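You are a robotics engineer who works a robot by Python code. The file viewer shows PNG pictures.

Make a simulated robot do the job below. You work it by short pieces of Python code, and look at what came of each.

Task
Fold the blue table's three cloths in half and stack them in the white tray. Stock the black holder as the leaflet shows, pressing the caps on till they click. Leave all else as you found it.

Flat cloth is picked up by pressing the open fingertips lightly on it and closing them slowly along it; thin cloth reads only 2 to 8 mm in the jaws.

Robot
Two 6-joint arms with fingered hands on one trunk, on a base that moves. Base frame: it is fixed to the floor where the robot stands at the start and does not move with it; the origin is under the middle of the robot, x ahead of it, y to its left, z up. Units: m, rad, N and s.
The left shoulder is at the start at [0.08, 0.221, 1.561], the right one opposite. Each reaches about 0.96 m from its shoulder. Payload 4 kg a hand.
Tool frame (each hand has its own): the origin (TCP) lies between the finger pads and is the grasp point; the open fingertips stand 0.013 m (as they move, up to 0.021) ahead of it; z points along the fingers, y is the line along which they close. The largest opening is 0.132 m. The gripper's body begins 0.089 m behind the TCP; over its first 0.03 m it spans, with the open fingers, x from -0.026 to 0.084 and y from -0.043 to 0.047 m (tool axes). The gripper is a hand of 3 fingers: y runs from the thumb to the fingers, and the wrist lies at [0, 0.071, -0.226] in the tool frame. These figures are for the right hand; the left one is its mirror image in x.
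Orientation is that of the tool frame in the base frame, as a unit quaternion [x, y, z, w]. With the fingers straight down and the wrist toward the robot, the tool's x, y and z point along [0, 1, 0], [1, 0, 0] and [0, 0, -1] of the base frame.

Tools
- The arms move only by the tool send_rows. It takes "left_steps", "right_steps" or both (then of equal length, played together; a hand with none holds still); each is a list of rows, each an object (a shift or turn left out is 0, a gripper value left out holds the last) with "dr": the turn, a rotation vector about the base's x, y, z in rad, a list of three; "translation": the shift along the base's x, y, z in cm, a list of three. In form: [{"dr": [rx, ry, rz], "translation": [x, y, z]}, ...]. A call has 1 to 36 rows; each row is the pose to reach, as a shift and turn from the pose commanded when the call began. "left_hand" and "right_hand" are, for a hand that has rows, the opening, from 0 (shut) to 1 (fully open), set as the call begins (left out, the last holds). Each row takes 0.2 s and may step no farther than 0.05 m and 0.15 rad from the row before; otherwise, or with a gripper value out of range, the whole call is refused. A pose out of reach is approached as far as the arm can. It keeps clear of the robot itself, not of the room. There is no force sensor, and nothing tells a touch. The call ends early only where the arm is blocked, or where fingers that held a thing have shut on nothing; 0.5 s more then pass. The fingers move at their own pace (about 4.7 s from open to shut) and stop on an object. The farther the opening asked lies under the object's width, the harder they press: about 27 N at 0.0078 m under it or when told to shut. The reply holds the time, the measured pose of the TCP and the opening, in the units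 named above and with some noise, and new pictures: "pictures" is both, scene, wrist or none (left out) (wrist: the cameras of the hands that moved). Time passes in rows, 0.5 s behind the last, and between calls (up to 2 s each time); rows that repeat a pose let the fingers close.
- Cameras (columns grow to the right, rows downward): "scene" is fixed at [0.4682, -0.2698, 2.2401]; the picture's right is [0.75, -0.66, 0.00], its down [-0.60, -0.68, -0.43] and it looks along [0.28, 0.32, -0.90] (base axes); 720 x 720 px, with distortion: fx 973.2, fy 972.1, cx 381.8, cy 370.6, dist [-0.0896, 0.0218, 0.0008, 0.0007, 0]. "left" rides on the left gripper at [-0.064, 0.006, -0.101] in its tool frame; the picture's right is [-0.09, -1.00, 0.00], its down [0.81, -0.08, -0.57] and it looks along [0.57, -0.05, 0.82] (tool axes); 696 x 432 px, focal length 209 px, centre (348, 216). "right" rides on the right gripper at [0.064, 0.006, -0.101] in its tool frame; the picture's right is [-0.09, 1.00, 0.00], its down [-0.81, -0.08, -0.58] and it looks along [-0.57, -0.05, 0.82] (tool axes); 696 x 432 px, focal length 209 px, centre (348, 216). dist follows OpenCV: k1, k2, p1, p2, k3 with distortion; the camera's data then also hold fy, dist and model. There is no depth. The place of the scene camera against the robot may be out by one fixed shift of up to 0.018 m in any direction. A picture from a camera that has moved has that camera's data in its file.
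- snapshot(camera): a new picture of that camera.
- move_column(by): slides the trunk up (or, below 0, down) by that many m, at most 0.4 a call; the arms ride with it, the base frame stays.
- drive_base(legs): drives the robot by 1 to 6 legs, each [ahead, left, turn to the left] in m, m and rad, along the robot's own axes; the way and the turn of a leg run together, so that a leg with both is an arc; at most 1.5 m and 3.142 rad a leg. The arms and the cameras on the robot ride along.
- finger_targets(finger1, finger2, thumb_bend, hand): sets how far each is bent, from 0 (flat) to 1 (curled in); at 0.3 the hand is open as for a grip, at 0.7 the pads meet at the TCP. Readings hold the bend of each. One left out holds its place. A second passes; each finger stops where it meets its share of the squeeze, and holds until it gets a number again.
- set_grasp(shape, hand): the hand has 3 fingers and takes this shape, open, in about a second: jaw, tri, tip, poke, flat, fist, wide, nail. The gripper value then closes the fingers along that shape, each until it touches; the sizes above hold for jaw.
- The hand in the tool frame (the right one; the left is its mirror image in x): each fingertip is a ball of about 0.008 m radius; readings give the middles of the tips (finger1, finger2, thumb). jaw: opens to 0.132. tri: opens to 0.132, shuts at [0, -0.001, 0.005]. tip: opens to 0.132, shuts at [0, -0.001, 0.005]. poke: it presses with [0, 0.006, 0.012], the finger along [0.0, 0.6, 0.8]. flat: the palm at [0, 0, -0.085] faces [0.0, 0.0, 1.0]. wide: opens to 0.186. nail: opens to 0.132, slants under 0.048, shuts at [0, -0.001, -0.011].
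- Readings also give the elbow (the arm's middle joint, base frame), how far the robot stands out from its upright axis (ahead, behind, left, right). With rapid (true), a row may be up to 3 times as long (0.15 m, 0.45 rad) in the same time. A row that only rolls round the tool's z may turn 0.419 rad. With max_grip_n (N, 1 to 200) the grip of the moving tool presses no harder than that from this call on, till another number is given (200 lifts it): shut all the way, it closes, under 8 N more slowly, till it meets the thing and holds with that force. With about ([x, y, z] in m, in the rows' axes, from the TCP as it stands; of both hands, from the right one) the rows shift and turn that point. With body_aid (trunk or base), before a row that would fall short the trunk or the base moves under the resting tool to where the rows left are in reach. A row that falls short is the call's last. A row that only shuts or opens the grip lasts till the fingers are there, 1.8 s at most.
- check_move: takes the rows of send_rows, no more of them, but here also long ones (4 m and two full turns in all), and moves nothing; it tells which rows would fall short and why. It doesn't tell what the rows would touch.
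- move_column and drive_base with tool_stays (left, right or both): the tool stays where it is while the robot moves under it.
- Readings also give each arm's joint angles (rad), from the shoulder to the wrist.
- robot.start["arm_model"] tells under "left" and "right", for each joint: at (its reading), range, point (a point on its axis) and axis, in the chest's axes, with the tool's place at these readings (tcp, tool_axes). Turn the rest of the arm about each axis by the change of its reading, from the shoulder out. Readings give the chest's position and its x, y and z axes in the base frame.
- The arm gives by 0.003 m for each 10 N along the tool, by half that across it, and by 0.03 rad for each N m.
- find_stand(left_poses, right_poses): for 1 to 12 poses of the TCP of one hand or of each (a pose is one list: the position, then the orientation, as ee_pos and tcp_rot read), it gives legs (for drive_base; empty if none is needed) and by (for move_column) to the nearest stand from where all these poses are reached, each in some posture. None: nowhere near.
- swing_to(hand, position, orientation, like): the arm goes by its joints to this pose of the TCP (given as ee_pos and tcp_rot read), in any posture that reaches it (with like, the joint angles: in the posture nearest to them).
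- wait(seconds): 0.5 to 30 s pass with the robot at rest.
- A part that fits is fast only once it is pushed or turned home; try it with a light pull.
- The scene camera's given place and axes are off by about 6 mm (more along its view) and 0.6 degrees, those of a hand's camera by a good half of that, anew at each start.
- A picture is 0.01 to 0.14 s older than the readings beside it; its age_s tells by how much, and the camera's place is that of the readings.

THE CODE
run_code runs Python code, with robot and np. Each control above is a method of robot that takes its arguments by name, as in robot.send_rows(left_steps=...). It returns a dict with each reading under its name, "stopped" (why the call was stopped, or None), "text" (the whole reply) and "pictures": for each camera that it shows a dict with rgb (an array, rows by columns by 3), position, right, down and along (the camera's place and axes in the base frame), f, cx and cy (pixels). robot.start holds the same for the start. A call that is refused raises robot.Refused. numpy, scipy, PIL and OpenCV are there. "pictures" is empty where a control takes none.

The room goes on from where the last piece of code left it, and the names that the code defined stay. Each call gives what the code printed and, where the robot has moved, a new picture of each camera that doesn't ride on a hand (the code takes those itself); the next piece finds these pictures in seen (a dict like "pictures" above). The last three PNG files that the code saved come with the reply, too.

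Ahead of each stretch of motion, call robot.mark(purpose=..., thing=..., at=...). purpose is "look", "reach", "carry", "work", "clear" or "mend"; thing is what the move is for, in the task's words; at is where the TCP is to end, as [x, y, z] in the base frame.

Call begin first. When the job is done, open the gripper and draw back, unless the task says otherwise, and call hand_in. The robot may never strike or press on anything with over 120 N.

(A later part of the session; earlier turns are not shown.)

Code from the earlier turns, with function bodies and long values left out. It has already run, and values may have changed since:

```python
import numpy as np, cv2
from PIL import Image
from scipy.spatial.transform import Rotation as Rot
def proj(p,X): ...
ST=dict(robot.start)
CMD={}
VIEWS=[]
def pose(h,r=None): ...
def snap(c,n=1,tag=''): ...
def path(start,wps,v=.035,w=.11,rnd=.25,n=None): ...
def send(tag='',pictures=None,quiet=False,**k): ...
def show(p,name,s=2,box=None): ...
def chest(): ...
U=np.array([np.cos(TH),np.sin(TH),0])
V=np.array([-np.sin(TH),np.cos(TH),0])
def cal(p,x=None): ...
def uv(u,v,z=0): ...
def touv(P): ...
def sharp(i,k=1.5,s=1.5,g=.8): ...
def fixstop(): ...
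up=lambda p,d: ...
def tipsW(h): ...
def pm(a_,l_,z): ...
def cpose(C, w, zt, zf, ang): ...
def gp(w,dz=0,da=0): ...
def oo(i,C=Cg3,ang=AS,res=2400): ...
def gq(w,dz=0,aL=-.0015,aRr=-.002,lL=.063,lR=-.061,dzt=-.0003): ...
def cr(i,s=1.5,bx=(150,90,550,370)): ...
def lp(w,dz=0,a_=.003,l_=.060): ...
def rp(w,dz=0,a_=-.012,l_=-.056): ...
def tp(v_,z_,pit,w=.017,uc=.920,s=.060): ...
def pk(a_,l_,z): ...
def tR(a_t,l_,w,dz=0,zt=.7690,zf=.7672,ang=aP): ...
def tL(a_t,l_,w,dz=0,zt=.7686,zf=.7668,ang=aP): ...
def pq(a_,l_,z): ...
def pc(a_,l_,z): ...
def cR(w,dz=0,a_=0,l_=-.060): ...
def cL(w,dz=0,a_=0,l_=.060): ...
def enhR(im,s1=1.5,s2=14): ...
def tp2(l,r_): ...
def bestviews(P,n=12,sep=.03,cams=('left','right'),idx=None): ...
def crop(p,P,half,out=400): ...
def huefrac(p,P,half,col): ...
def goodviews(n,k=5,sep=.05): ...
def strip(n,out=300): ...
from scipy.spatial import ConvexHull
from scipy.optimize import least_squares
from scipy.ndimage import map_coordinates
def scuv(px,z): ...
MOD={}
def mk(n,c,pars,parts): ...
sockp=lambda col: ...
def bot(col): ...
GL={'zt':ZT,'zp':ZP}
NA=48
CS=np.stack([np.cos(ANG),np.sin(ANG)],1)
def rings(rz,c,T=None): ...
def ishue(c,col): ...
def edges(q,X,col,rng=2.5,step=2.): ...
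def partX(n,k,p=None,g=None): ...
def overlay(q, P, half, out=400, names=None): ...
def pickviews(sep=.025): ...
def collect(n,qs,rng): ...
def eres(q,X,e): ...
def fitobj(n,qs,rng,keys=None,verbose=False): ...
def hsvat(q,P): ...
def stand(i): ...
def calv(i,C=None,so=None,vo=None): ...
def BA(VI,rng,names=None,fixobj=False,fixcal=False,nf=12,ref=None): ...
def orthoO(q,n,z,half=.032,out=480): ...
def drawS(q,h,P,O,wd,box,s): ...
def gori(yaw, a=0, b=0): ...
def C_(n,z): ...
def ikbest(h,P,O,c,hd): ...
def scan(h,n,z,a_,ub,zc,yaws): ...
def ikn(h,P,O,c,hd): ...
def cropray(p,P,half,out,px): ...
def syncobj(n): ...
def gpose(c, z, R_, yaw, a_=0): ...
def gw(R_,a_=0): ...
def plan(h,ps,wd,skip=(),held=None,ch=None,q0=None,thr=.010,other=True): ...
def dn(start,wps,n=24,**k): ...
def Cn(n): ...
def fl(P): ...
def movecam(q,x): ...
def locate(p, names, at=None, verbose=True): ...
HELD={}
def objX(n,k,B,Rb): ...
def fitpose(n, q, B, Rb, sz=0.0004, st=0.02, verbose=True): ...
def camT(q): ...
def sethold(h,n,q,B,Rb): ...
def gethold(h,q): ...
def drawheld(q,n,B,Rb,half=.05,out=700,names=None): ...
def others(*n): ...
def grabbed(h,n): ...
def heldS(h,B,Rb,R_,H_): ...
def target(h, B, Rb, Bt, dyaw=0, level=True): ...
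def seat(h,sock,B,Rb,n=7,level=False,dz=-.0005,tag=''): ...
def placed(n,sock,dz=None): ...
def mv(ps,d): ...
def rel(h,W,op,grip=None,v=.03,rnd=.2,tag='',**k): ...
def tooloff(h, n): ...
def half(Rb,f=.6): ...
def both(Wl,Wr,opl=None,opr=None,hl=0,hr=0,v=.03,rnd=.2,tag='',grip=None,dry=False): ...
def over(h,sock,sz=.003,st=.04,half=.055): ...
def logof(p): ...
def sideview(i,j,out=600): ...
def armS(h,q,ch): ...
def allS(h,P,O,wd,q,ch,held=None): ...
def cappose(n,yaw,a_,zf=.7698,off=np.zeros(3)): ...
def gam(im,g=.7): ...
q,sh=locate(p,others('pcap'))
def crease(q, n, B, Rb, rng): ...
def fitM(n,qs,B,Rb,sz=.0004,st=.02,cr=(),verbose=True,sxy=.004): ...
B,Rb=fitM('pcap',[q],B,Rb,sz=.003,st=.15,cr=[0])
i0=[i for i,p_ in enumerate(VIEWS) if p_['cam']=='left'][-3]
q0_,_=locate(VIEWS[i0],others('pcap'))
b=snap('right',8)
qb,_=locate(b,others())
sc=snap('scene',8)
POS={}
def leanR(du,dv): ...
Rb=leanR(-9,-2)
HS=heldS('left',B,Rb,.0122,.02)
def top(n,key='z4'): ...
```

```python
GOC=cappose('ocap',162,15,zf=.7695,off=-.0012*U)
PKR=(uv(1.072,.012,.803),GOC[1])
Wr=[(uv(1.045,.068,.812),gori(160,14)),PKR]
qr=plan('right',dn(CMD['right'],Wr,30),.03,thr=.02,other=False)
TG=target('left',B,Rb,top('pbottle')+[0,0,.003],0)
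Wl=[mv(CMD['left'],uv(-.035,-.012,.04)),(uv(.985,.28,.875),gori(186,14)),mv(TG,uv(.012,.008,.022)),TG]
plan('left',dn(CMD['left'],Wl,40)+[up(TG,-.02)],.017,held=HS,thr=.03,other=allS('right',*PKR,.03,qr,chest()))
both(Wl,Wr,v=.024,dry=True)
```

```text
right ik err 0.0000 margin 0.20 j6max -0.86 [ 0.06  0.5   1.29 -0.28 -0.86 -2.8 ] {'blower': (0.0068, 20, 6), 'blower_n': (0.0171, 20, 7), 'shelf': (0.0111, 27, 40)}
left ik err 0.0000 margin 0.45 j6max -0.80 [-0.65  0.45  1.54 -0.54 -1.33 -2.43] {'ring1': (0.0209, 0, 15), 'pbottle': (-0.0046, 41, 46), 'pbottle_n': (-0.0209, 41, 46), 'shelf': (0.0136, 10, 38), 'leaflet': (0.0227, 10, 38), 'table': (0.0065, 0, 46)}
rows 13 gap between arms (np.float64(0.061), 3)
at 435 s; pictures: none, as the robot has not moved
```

```python
PKR=(uv(1.076,.014,.800),GOC[1]);Wr=[(uv(1.052,.07,.805),gori(160,14.5)),PKR]
plan('right',dn(CMD['right'],Wr,30),.03,thr=.02,other=False)
robot.mark(purpose='carry',thing='purple cap',at=fl(TG[0]-[0,0,.018]))
r=both(Wl,Wr,opr=.029/.132,v=.024,tag='carry pcap')
def capover(h,bot,second=True,st=.06,sz=.002):
    n=HELD[h][0];p=snap(h,6);q,sh=locate(p,others(n));B,Rb=gethold(h,q);o='right' if h=='left' else 'left';qs=[q]
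    if second: qb,_=locate(snap(o,8),others(n));qs.append(qb)
    print('predicted off mm',((touv(B)-touv(POS[bot][0]))*1e3).round(2),'z',B[2].round(4),'lean',np.degrees([Rb[:,2]@U,Rb[:,2]@V]).round(1))
    B,Rb=fitM(n,qs[:1],B,Rb,sz=sz,st=st,cr=[0]);print('off mm',((touv(B)-touv(POS[bot][0]))*1e3).round(2),'above shoulder mm',((B[2]-top(bot,'z2')[2])*1e3).round(1))
    ims=[]
    for q_ in qs:
        im=drawheld(q_,n,B,Rb,.04,750,names=['peg1']);P=B+Rb[:,2]*.02;w=proj(q_,P)[0];sc_=750/(2*q_['f']*.04/((P-q_['position'])@q_['along']))
        for k in(0,1):
            z=(proj(q_,objX(bot,k,*POS[bot]))-w)*sc_+375;z=z[ConvexHull(z).vertices];cv2.polylines(im,[(z*16).astype(np.int32)],True,(255,255,0),1,cv2.LINE_AA,4)
        ims.append(gam(im,.8))
    Image.fromarray(np.hstack(ims)).save('g.png');return qs,B,Rb
qs,B,Rb=capover('left','pbottle');show(qs[1],'q',1.6)
```

```text
right ik err 0.0000 margin 0.21 j6max -0.85 [ 0.05  0.51  1.26 -0.29 -0.85 -2.79] {'blower': (0.0093, 21, 7), 'shelf': (0.0103, 27, 40)}
rows 13 gap between arms (np.float64(0.058), 8)
left t=438.2 P [0.9355 0.0985 0.8683] err mm [-0.3 -0.  -0.4] rot [ 0.001  0.003 -0.001] w 0.0152 q [-0.66  0.46  1.59 -0.54 -1.38 -2.46] stop None
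right t=438.2 P [ 1.0691 -0.1179  0.7989] err mm [-0.5  0.2 -1.1] rot [-0.003 -0.002 -0.003] w 0.0292 q [ 0.05  0.49  1.29 -0.3  -0.86 -2.79] stop None
cam corr at tcp (u,v,z) mm [-0.39  0.05  0.06] rot mrad [ 1.9 -0.3 -0.2] n 361 med 0.18
cam corr at tcp (u,v,z) mm [1.23 0.19 0.18] rot mrad [ 0.6 -2.   0.2] n 86 med 0.23
predicted off mm [ 0.01 -0.73] z 0.8511 lean [ 0.1 -0.1]
pcap base [0.9135 0.2109] 0.8507 shift mm [ 0.14 -0.19 -0.4 ] lean (u,v) deg [-0.2  0.9] n [45] [13] med 0.35
off mm [ 0.15 -0.91] above shoulder mm 18.0
at 438 s; pictures: scene, g.png, q.png
```

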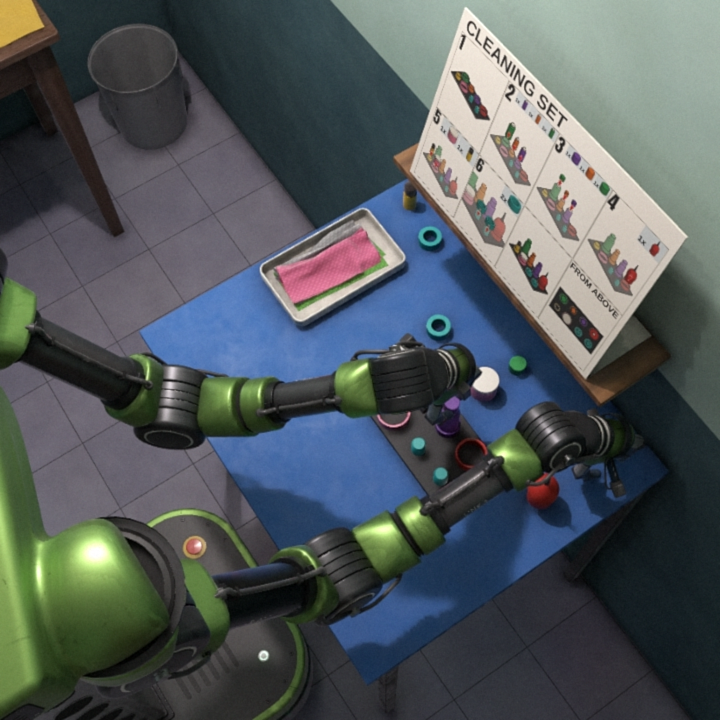

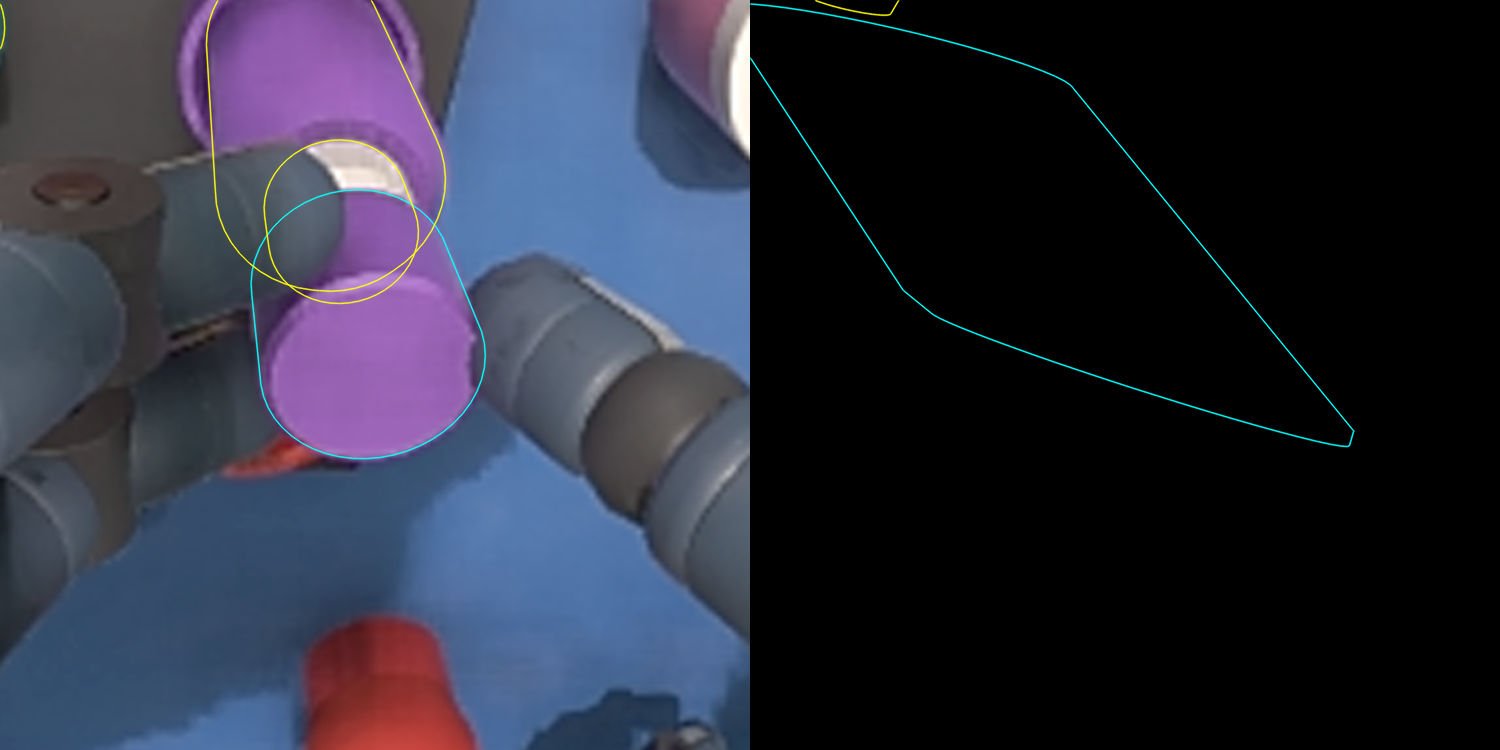

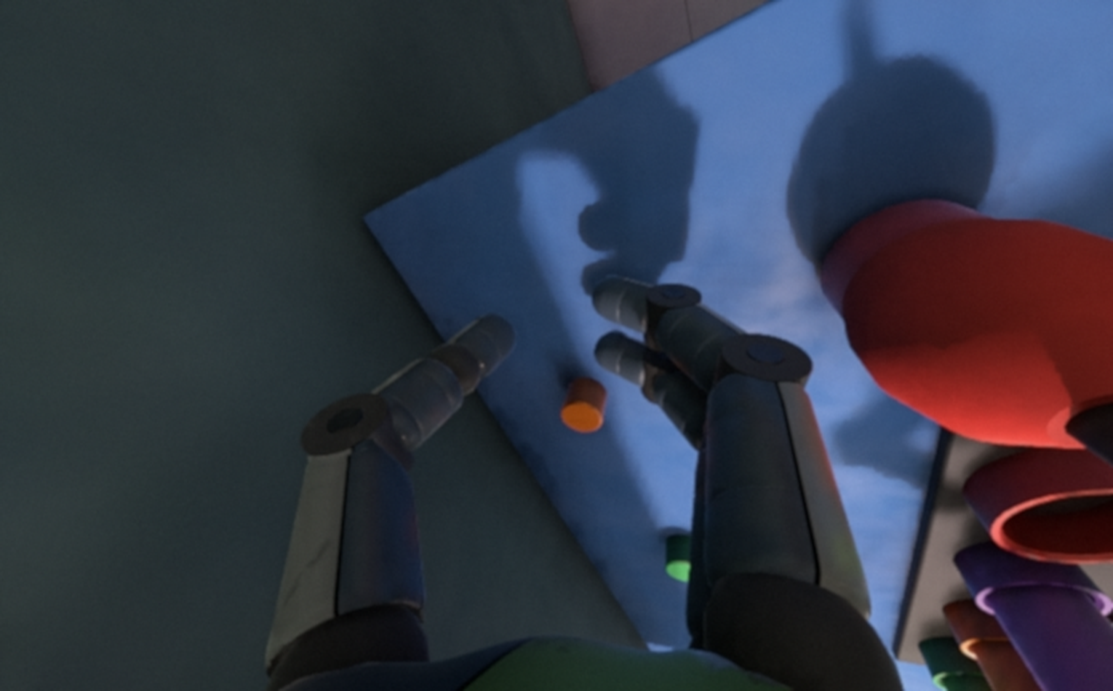

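```python
T1=target('left',B,Rb,top('pbottle','z2')+uv(-.0002,0,0),0,False);T0=(np.r_[T1[0][:2],CMD['left'][0][2]-.002],T1[1])
robot.mark(purpose='work',thing='purple cap',at=fl(T1[0]))
r=send('cap down',left=[T0]+path(T0,[T1],n=7));print(ST['left_fingertips'])
qs,B,Rb=capover('left','pbottle',second=False,sz=.004)
```

```text
left t=440.4 P [0.9351 0.0989 0.8515] err mm [-0.5 -0.6  0.7] rot [-0.     0.002 -0.002] w 0.016 q [-0.66  0.44  1.56 -0.54 -1.35 -2.44] stop None
[[-0.0122, 0.0142, 0.0038], [0.0121, 0.0183, 0.0047], [-0.0001, -0.0151, 0.0042]]
cam corr at tcp (u,v,z) mm [-0.39  0.06  0.15] rot mrad [ 1.5 -0.9  0.2] n 382 med 0.2
predicted off mm [-0.54 -0.36] z 0.8342 lean [0. 0.]
pcap base [0.9138 0.2101] 0.8336 shift mm [ 0.95 -1.42 -0.63] lean (u,v) deg [-0.9  2.7] n [37] [12] med 0.39
off mm [ 0.41 -1.78] above shoulder mm 0.8
at 440 s; pictures: scene, g.png
```

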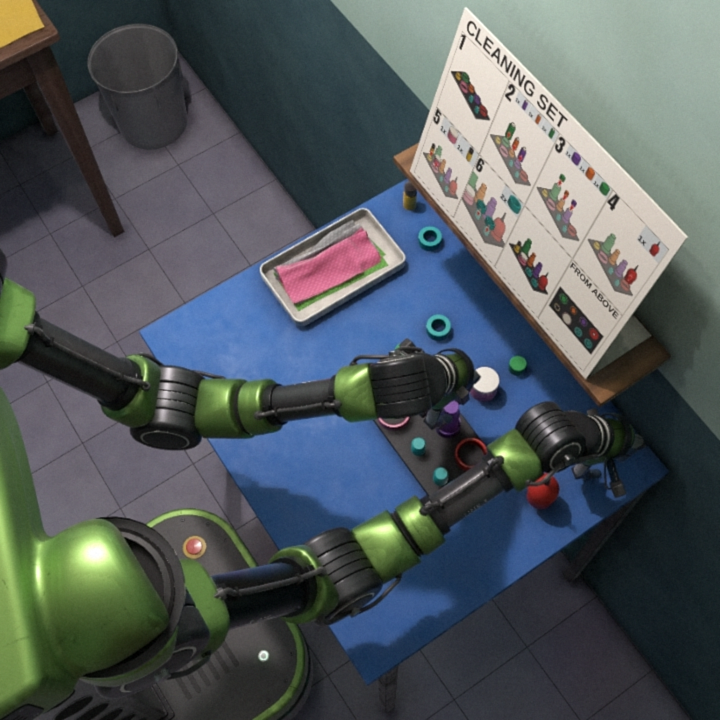

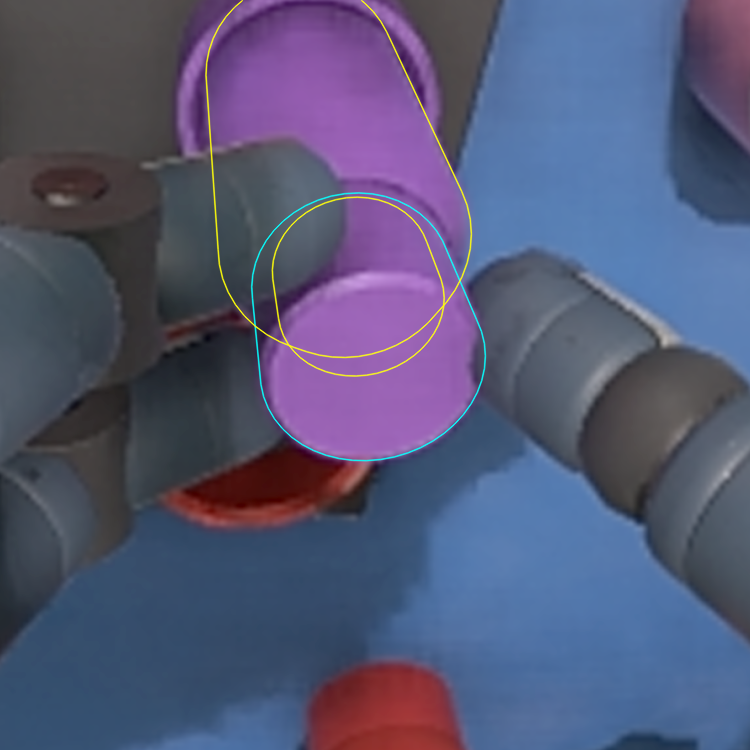

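```python
Z0=CMD['left'];z_free=pose('left')[0][2]
r=send('press cap',left=path(Z0,[up(Z0,-.008)],n=5),left_hand=0,max_grip_n=27);print(ST['left_fingertips'],r['text'][-400:])
qs,B,Rb=capover('left','pbottle',second=False,sz=.004)
```

```text
left t=441.8 P [0.9352 0.0988 0.8488] err mm [-0.4 -0.7  6. ] rot [-0.002 -0.003 -0.002] w 0.0168 q [-0.66  0.44  1.56 -0.54 -1.34 -2.44] stop None
[[-0.0121, 0.0114, 0.0031], [0.0124, 0.0173, 0.0031], [-0.0001, -0.0151, 0.0042]] .494, 0.0, 1.283, -0.298, -0.852, -2.786]
right_elbow: [0.614, -0.005, 0.967]
left joints allow a turn about the tool's z of: [0.524, -1.222]
trunk travel left (down, up): [-0.531, 0.309]
robot x, y, heading: [0.3532, 0.258, -0.113]
stands out: [0.81, 0.29, 0.32, 0.37]
chest position: [0.354, 0.2583, 1.2786]
chest axes: [[0.9934, -0.1151, -0.0017], [0.1151, 0.9934, 0.0006], [0.0016, -0.0008, 1.0]]
cam corr at tcp (u,v,z) mm [-0.49  0.1  -0.07] rot mrad [ 1.7 -1.3  0.2] n 381 med 0.2
predicted off mm [-0.42 -0.52] z 0.8316 lean [-0.2  0.2]
pcap base [0.9148 0.2087] 0.8327 shift mm [ 1.84 -2.6   1.05] lean (u,v) deg [-4.3  4.6] n [36] [11] med 0.41
off mm [ 1.42 -3.12] above shoulder mm -0.1
at 442 s; pictures: scene, g.png
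```

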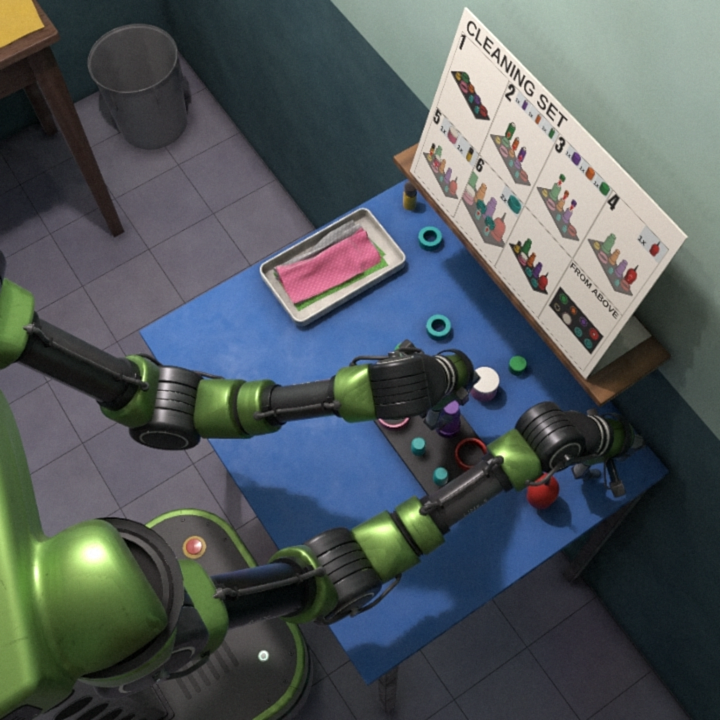

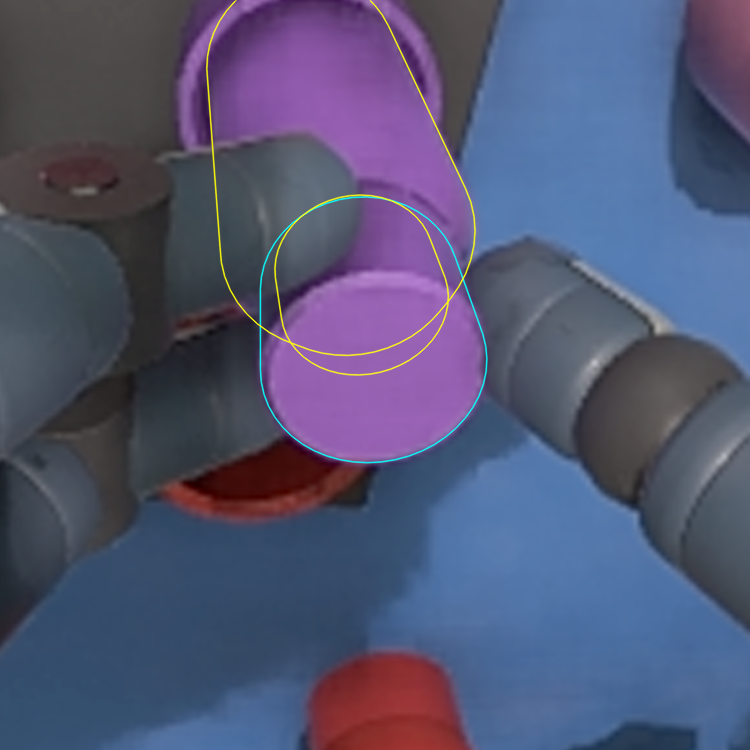

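```python
L3=[p_ for p_ in VIEWS if p_['cam']=='left'][-3:]
show(np.hstack([p_['rgb'][150:240,310:385] for p_ in L3]),'q',8)
sc=snap('scene',8);show(sharp(sc['rgb']),'s',10,(405,370,485,445))
```

```text
at 442 s; pictures: q.png, s.png
```

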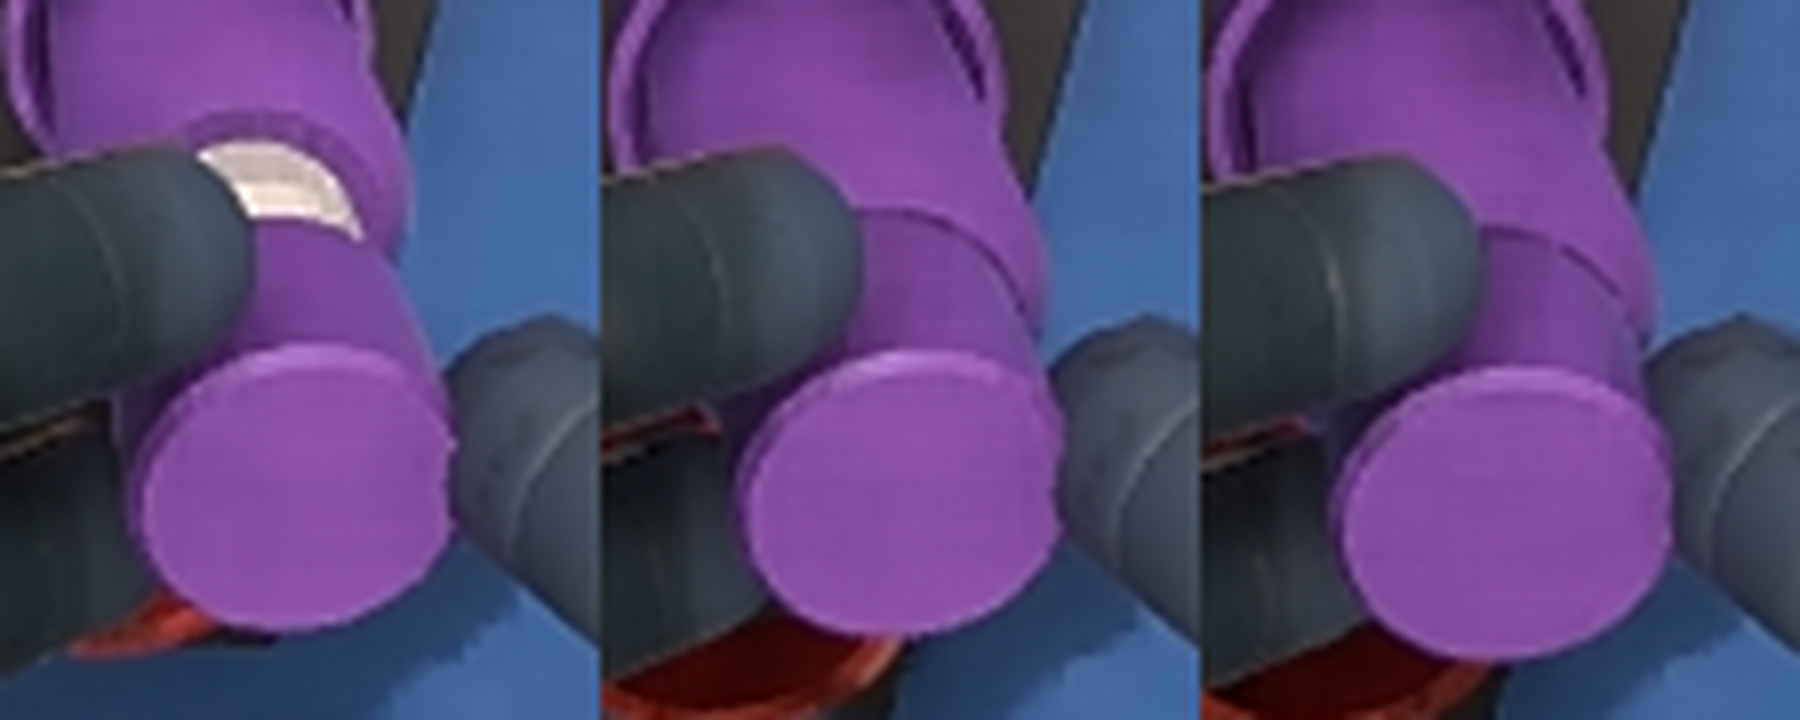

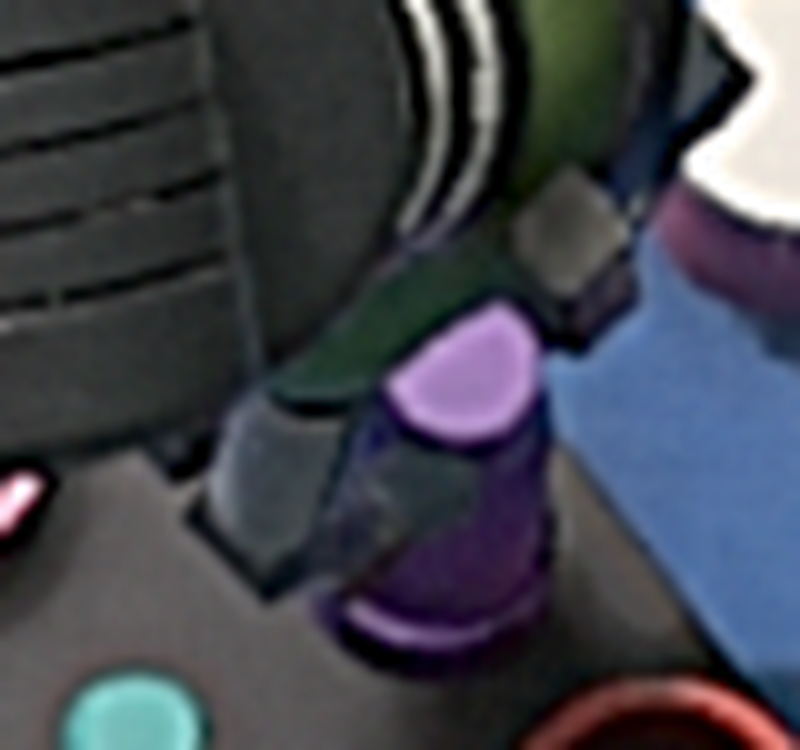

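```python
r=send('press cap 2',left=path(CMD['left'],[up(Z0,-.0175)],n=5));print(ST['left_fingertips'])
qs,B,Rb=capover('left','pbottle',second=False,sz=.004)
L3=[p_ for p_ in VIEWS if p_['cam']=='left'][-3:]
show(np.hstack([p_['rgb'][150:240,310:385] for p_ in L3]),'q',8)
```

```text
left t=443.1 P [0.9354 0.0989 0.8463] err mm [-0.2 -0.6 13. ] rot [-0.006 -0.001 -0.002] w 0.0184 q [-0.65  0.44  1.55 -0.54 -1.32 -2.43] stop None
[[-0.0121, 0.0114, 0.0031], [0.0122, 0.0168, 0.0033], [-0.0004, -0.0152, 0.0033]]
cam corr at tcp (u,v,z) mm [-0.54 -0.01  0.07] rot mrad [ 1.8 -1.4  0.1] n 383 med 0.21
predicted off mm [-0.27 -0.48] z 0.8291 lean [-0.2  0.3]
pcap base [0.9146 0.2087] 0.8325 shift mm [ 1.54 -2.67  3.43] lean (u,v) deg [-4.2  5.9] n [35] [12] med 0.34
off mm [ 1.28 -3.15] above shoulder mm -0.2
at 443 s; pictures: scene, g.png, q.png
```

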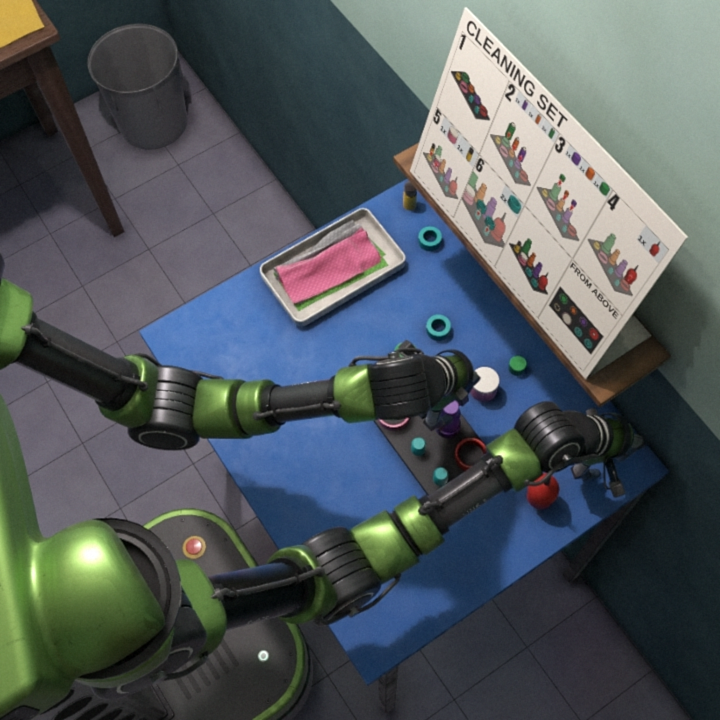

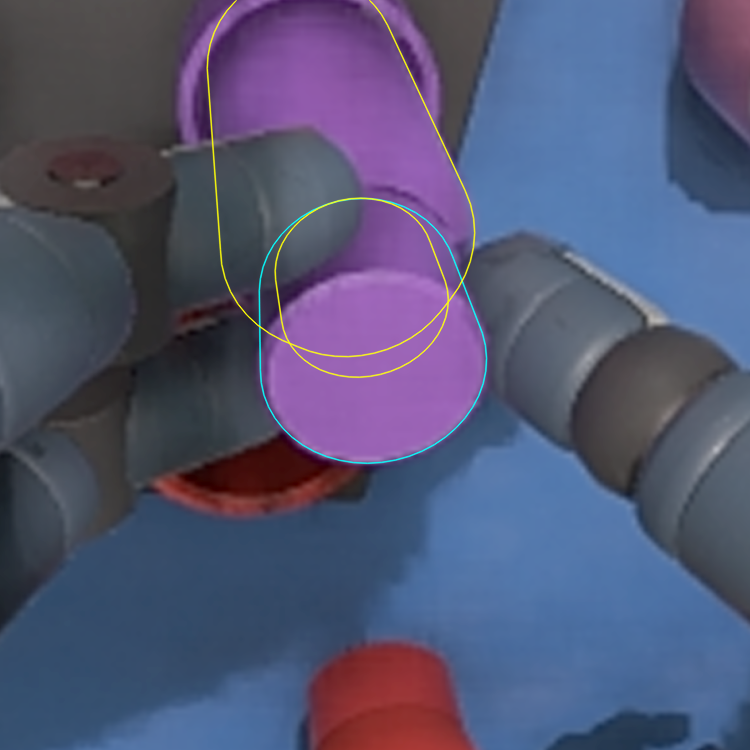

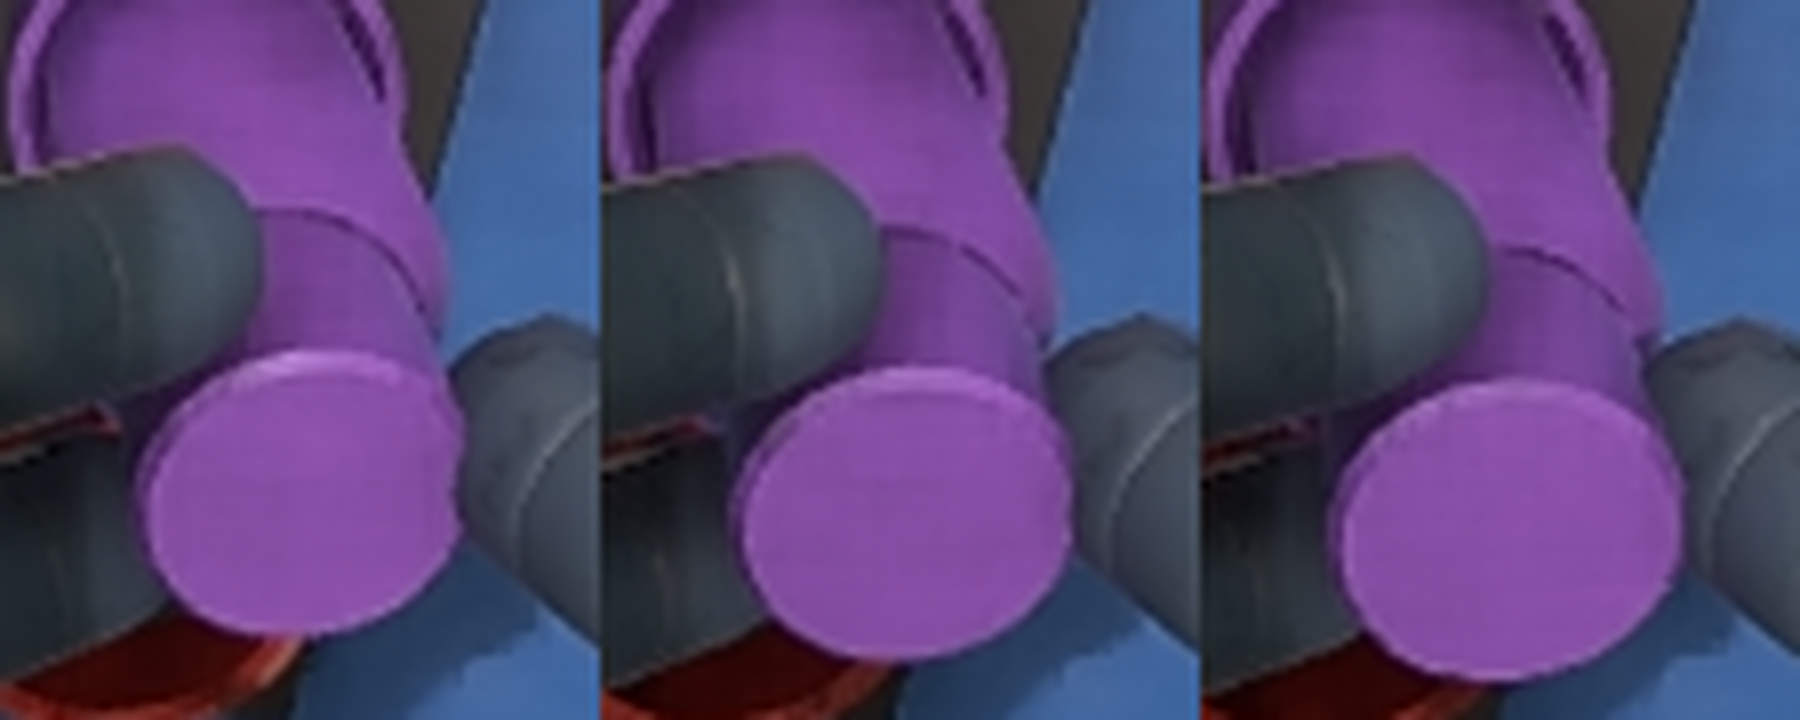

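```python
zt_=pose('left')[0][2]+.0075
r=send('pull cap',left=path(CMD['left'],[(np.r_[Z0[0][:2],zt_],Z0[1])],n=5),left_hand=0,max_grip_n=16);print(ST['left_fingertips'])
qs,B,Rb=capover('left','pbottle',second=False,sz=.006)
L3=[p_ for p_ in VIEWS if p_['cam']=='left'][-3:]
show(np.hstack([p_['rgb'][135:240,305:385] for p_ in L3]),'q',7.5)
```

```text
left t=445.2 P [0.9349 0.1004 0.8532] err mm [-0.7  0.9 -0.6] rot [ 0.001  0.003 -0.001] w 0.0168 q [-0.65  0.44  1.57 -0.54 -1.35 -2.45] stop None
[[-0.0124, 0.0145, 0.0038], [0.0119, 0.0185, 0.0048], [-0.0004, -0.0152, 0.0033]]
cam corr at tcp (u,v,z) mm [-0.43 -0.11  0.08] rot mrad [ 1.5 -0.7  0.1] n 381 med 0.19
predicted off mm [-0.94  0.96] z 0.8359 lean [ 0.1 -0. ]
pcap base [0.9138 0.2105] 0.8366 shift mm [ 1.38 -2.28  0.62] lean (u,v) deg [-6.   2.4] n [37] [9] med 0.27
off mm [ 0.44 -1.33] above shoulder mm 3.8
at 445 s; pictures: scene, g.png, q.png
```

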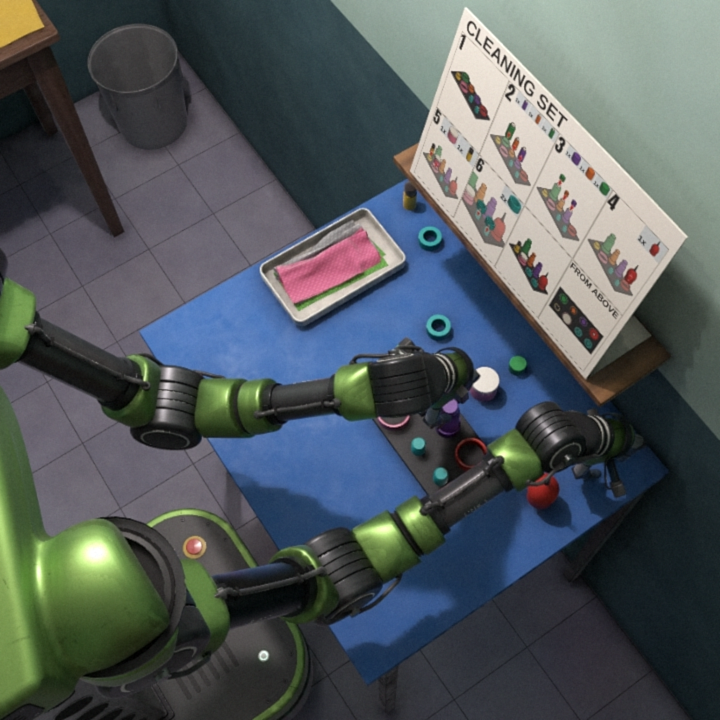

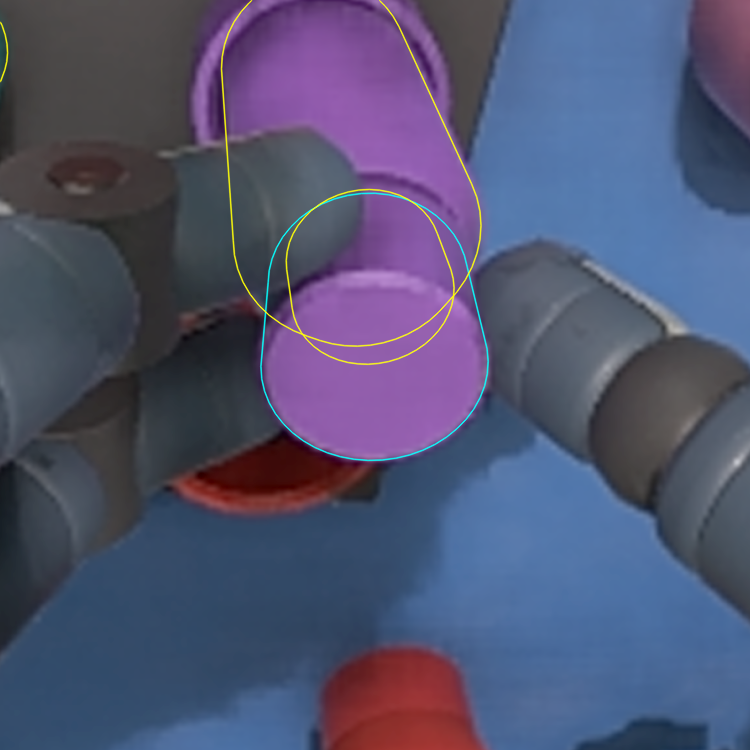

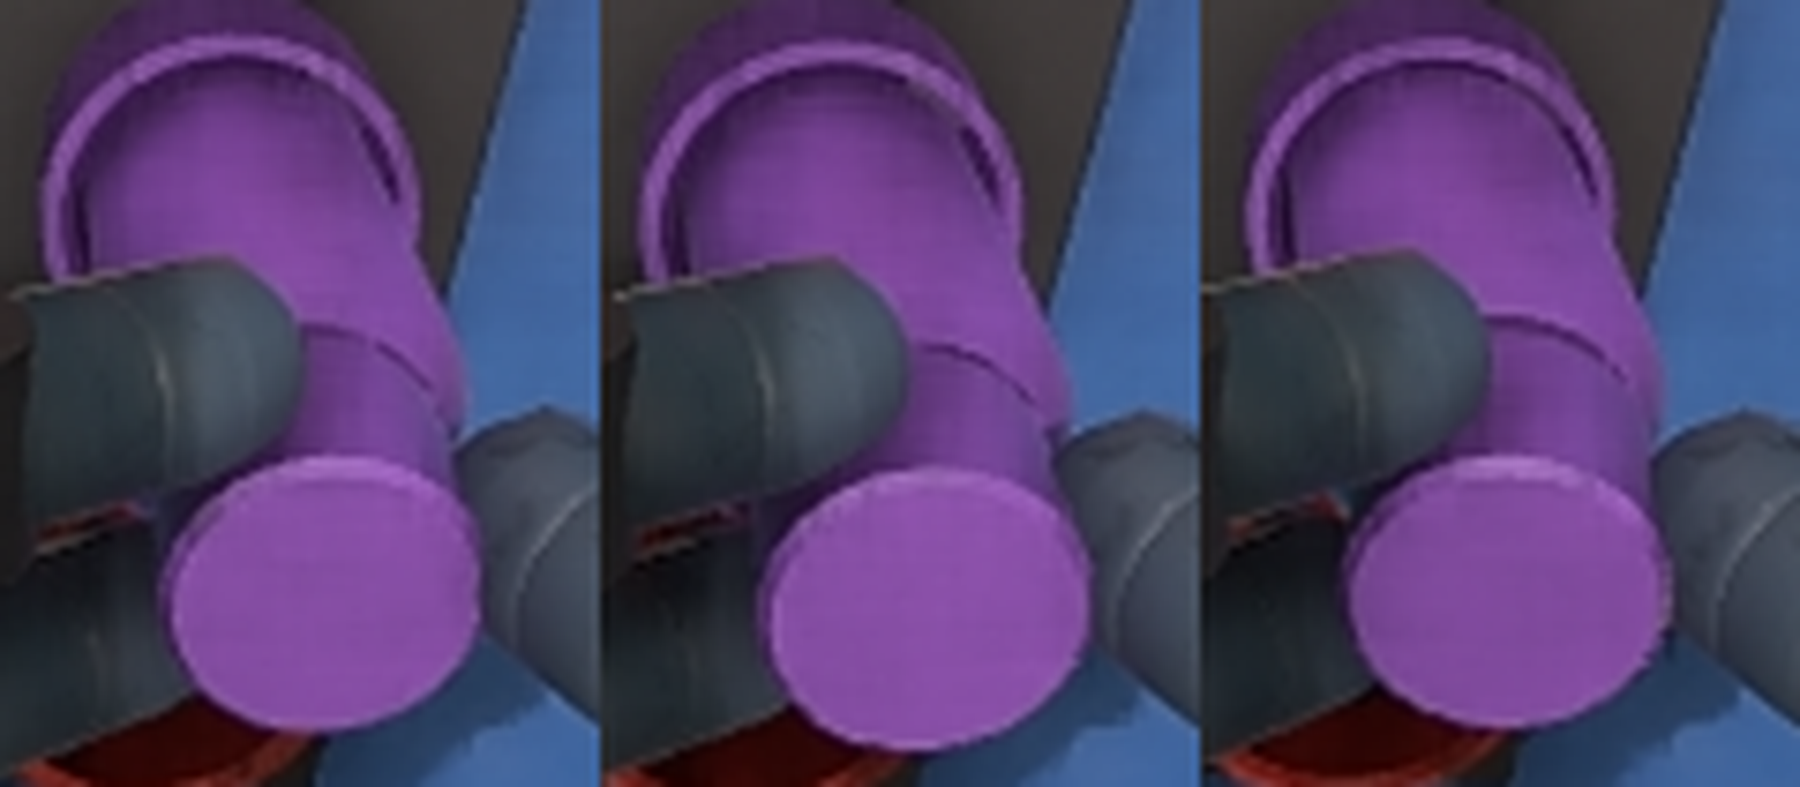

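```python
r=send('pull cap 2',left=path(CMD['left'],[up(CMD['left'],.005)],n=3));print(ST['left_fingertips'])
qs,B,Rb=capover('left','pbottle',second=False,sz=.006)
L3=[p_ for p_ in VIEWS if p_['cam']=='left'][-3:]
show(np.hstack([p_['rgb'][135:240,305:385] for p_ in L3]),'q',7.5)
```

```text
left t=446.2 P [0.9352 0.1001 0.8579] err mm [-0.4  0.6 -0.9] rot [-0.002  0.003 -0.002] w 0.0168 q [-0.65  0.45  1.58 -0.54 -1.36 -2.45] stop None
[[-0.0124, 0.0145, 0.0038], [0.0119, 0.0185, 0.0048], [-0.0004, -0.0152, 0.0033]]
cam corr at tcp (u,v,z) mm [-0.44 -0.02 -0.03] rot mrad [ 1.6 -0.9  0. ] n 372 med 0.2
predicted off mm [-0.67  0.77] z 0.8405 lean [ 0.1 -0. ]
pcap base [0.9142 0.2104] 0.8412 shift mm [ 1.51 -2.18  0.65] lean (u,v) deg [-6.6  2.2] n [35] [12] med 0.27
off mm [ 0.84 -1.42] above shoulder mm 8.5
at 446 s; pictures: scene, g.png, q.png
```

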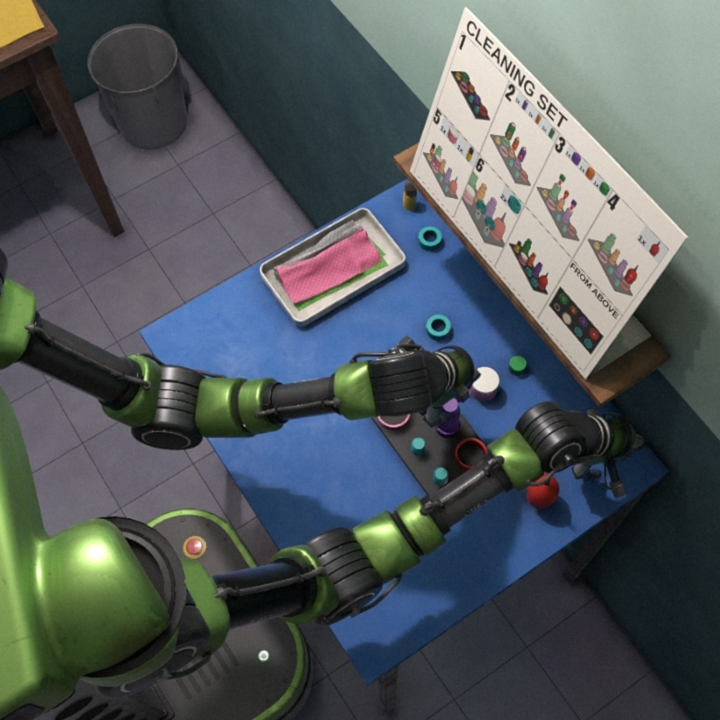

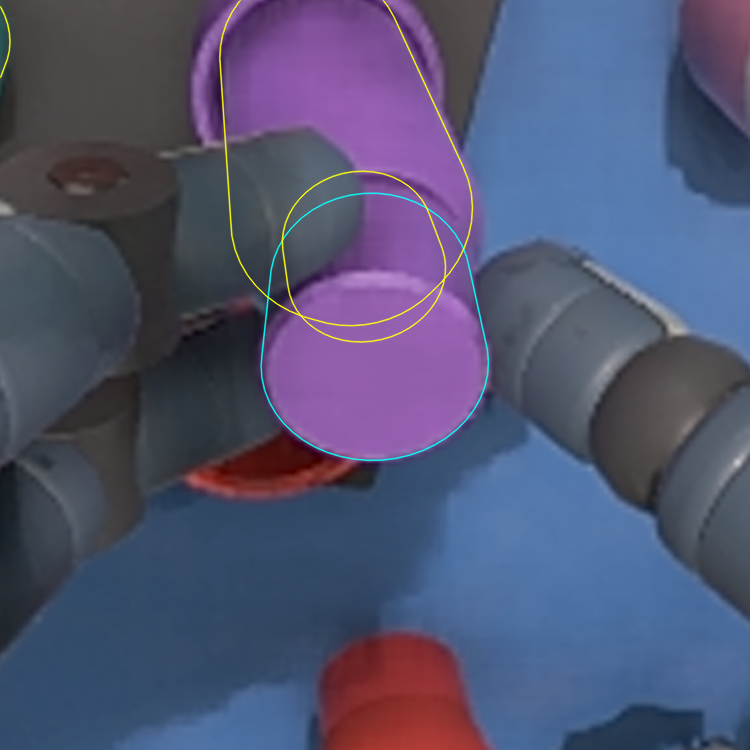

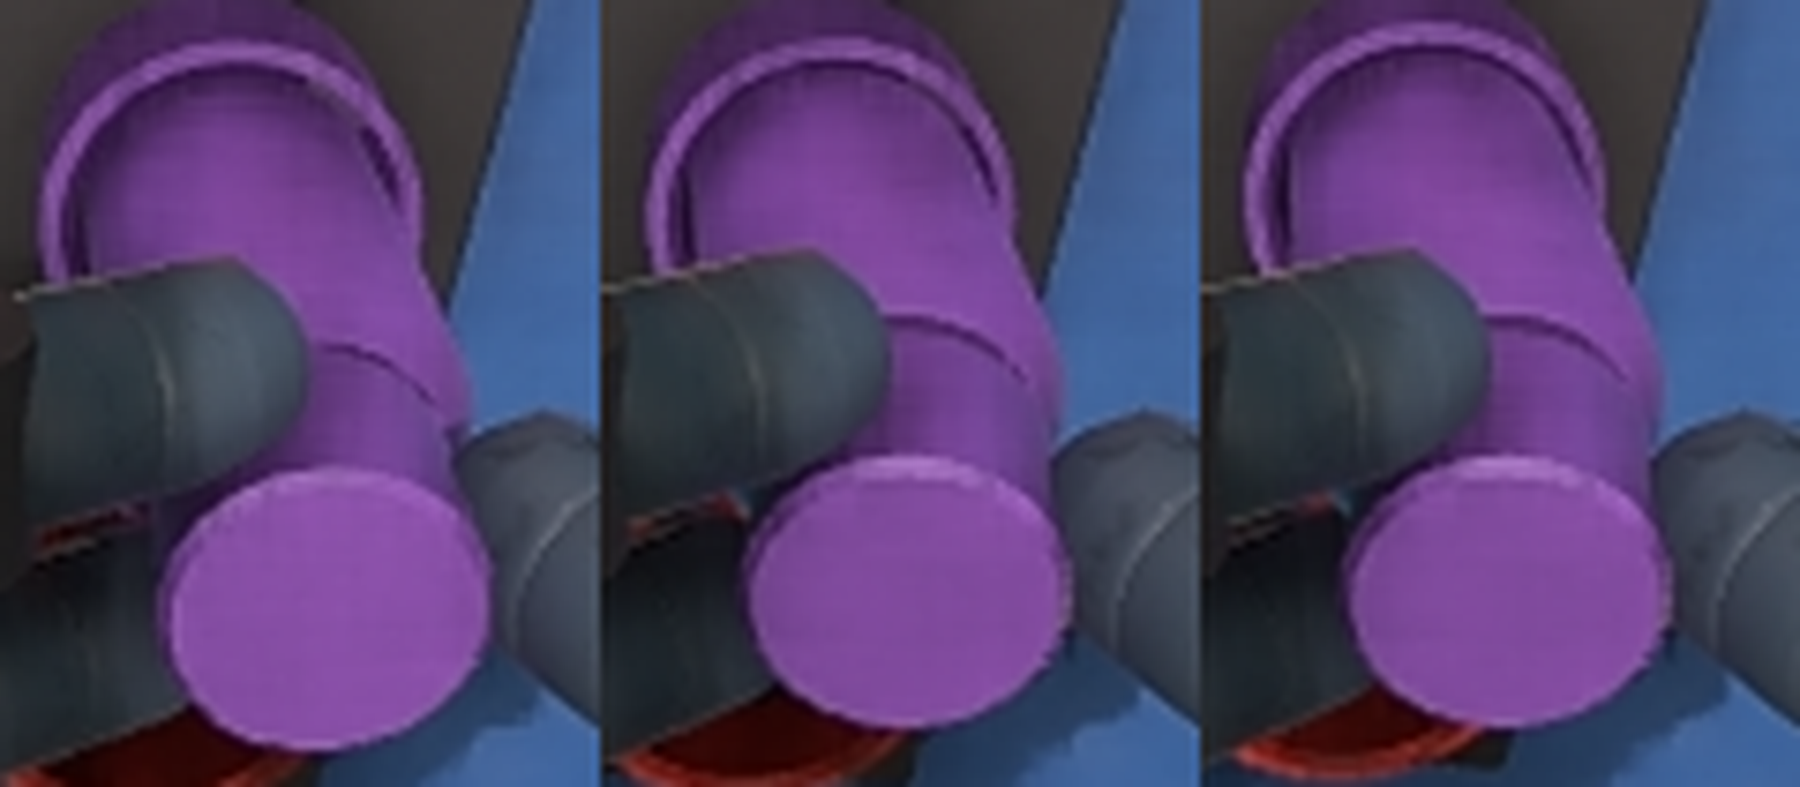

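```python
c0=CMD['left']
r=send('set down',left=path(c0,[up(c0,-.0085)],n=4))
capc=POS['pbottle'][0]+uv(.0004,0,0)
GL1=gpose(capc,.8440,.0122,190,0)
plan('left',dn(CMD['left'],[GL1],8),.028,thr=.02)
r=rel('left',[GL1],.029/.132,tag='square hand');fixstop()
p=snap('left',8);q,sh=locate(p,others('pcap'));sc=snap('scene',8)
Bb,Rbb=fitM('pbottle',[q,cal(sc)],POS['pbottle'][0],np.eye(3),sz=.0002,st=.01)
B,Rb=fitM('pcap',[q,cal(sc)],top('pbottle','z2'),np.eye(3),sz=.003,st=.05,cr=[0]);print('above shoulder',(B[2]-top('pbottle','z2')[2])*1e3)
Image.fromarray(gam(drawheld(q,'pcap',B,Rb,.04,750),.8)).save('g.png')
show(q['rgb'][135:240,305:385],'q',7.5)
```

```text
left t=447.2 P [0.9352 0.1006 0.8506] err mm [-0.4  1.1  0.3] rot [-0.002  0.003 -0.002] w 0.016 q [-0.65  0.44  1.57 -0.54 -1.35 -2.44] stop None
left ik err 0.0000 margin 0.55 j6max -1.33 [-0.63  0.54  1.43 -0.48 -1.45 -2.42] {'pbottle': (0.0051, 0, 0), 'pbottle_n': (0.0029, 0, 0)}
left t=449.4 P [0.9341 0.099  0.8484] err mm [-0.3  0.8 -0.1] rot [0.003 0.    0.001] w 0.028 q [-0.63  0.53  1.46 -0.48 -1.47 -2.42] stop None
cam corr at tcp (u,v,z) mm [-0.23  0.1   0.19] rot mrad [ 2.  -1.  -0.5] n 411 med 0.21
pbottle base [0.9137 0.2119] 0.7688 shift mm [ 0.31  0.06 -0.03] lean (u,v) deg [0.1 0.5] n [14, 28] [] med 0.49
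pcap base [0.9142 0.2109] 0.8337 shift mm [ 0.81 -0.9   0.97] lean (u,v) deg [-0.8  2.7] n [36, 24] [12] med 0.42
above shoulder 0.96658641026659
at 449 s; pictures: scene, g.png, q.png
```

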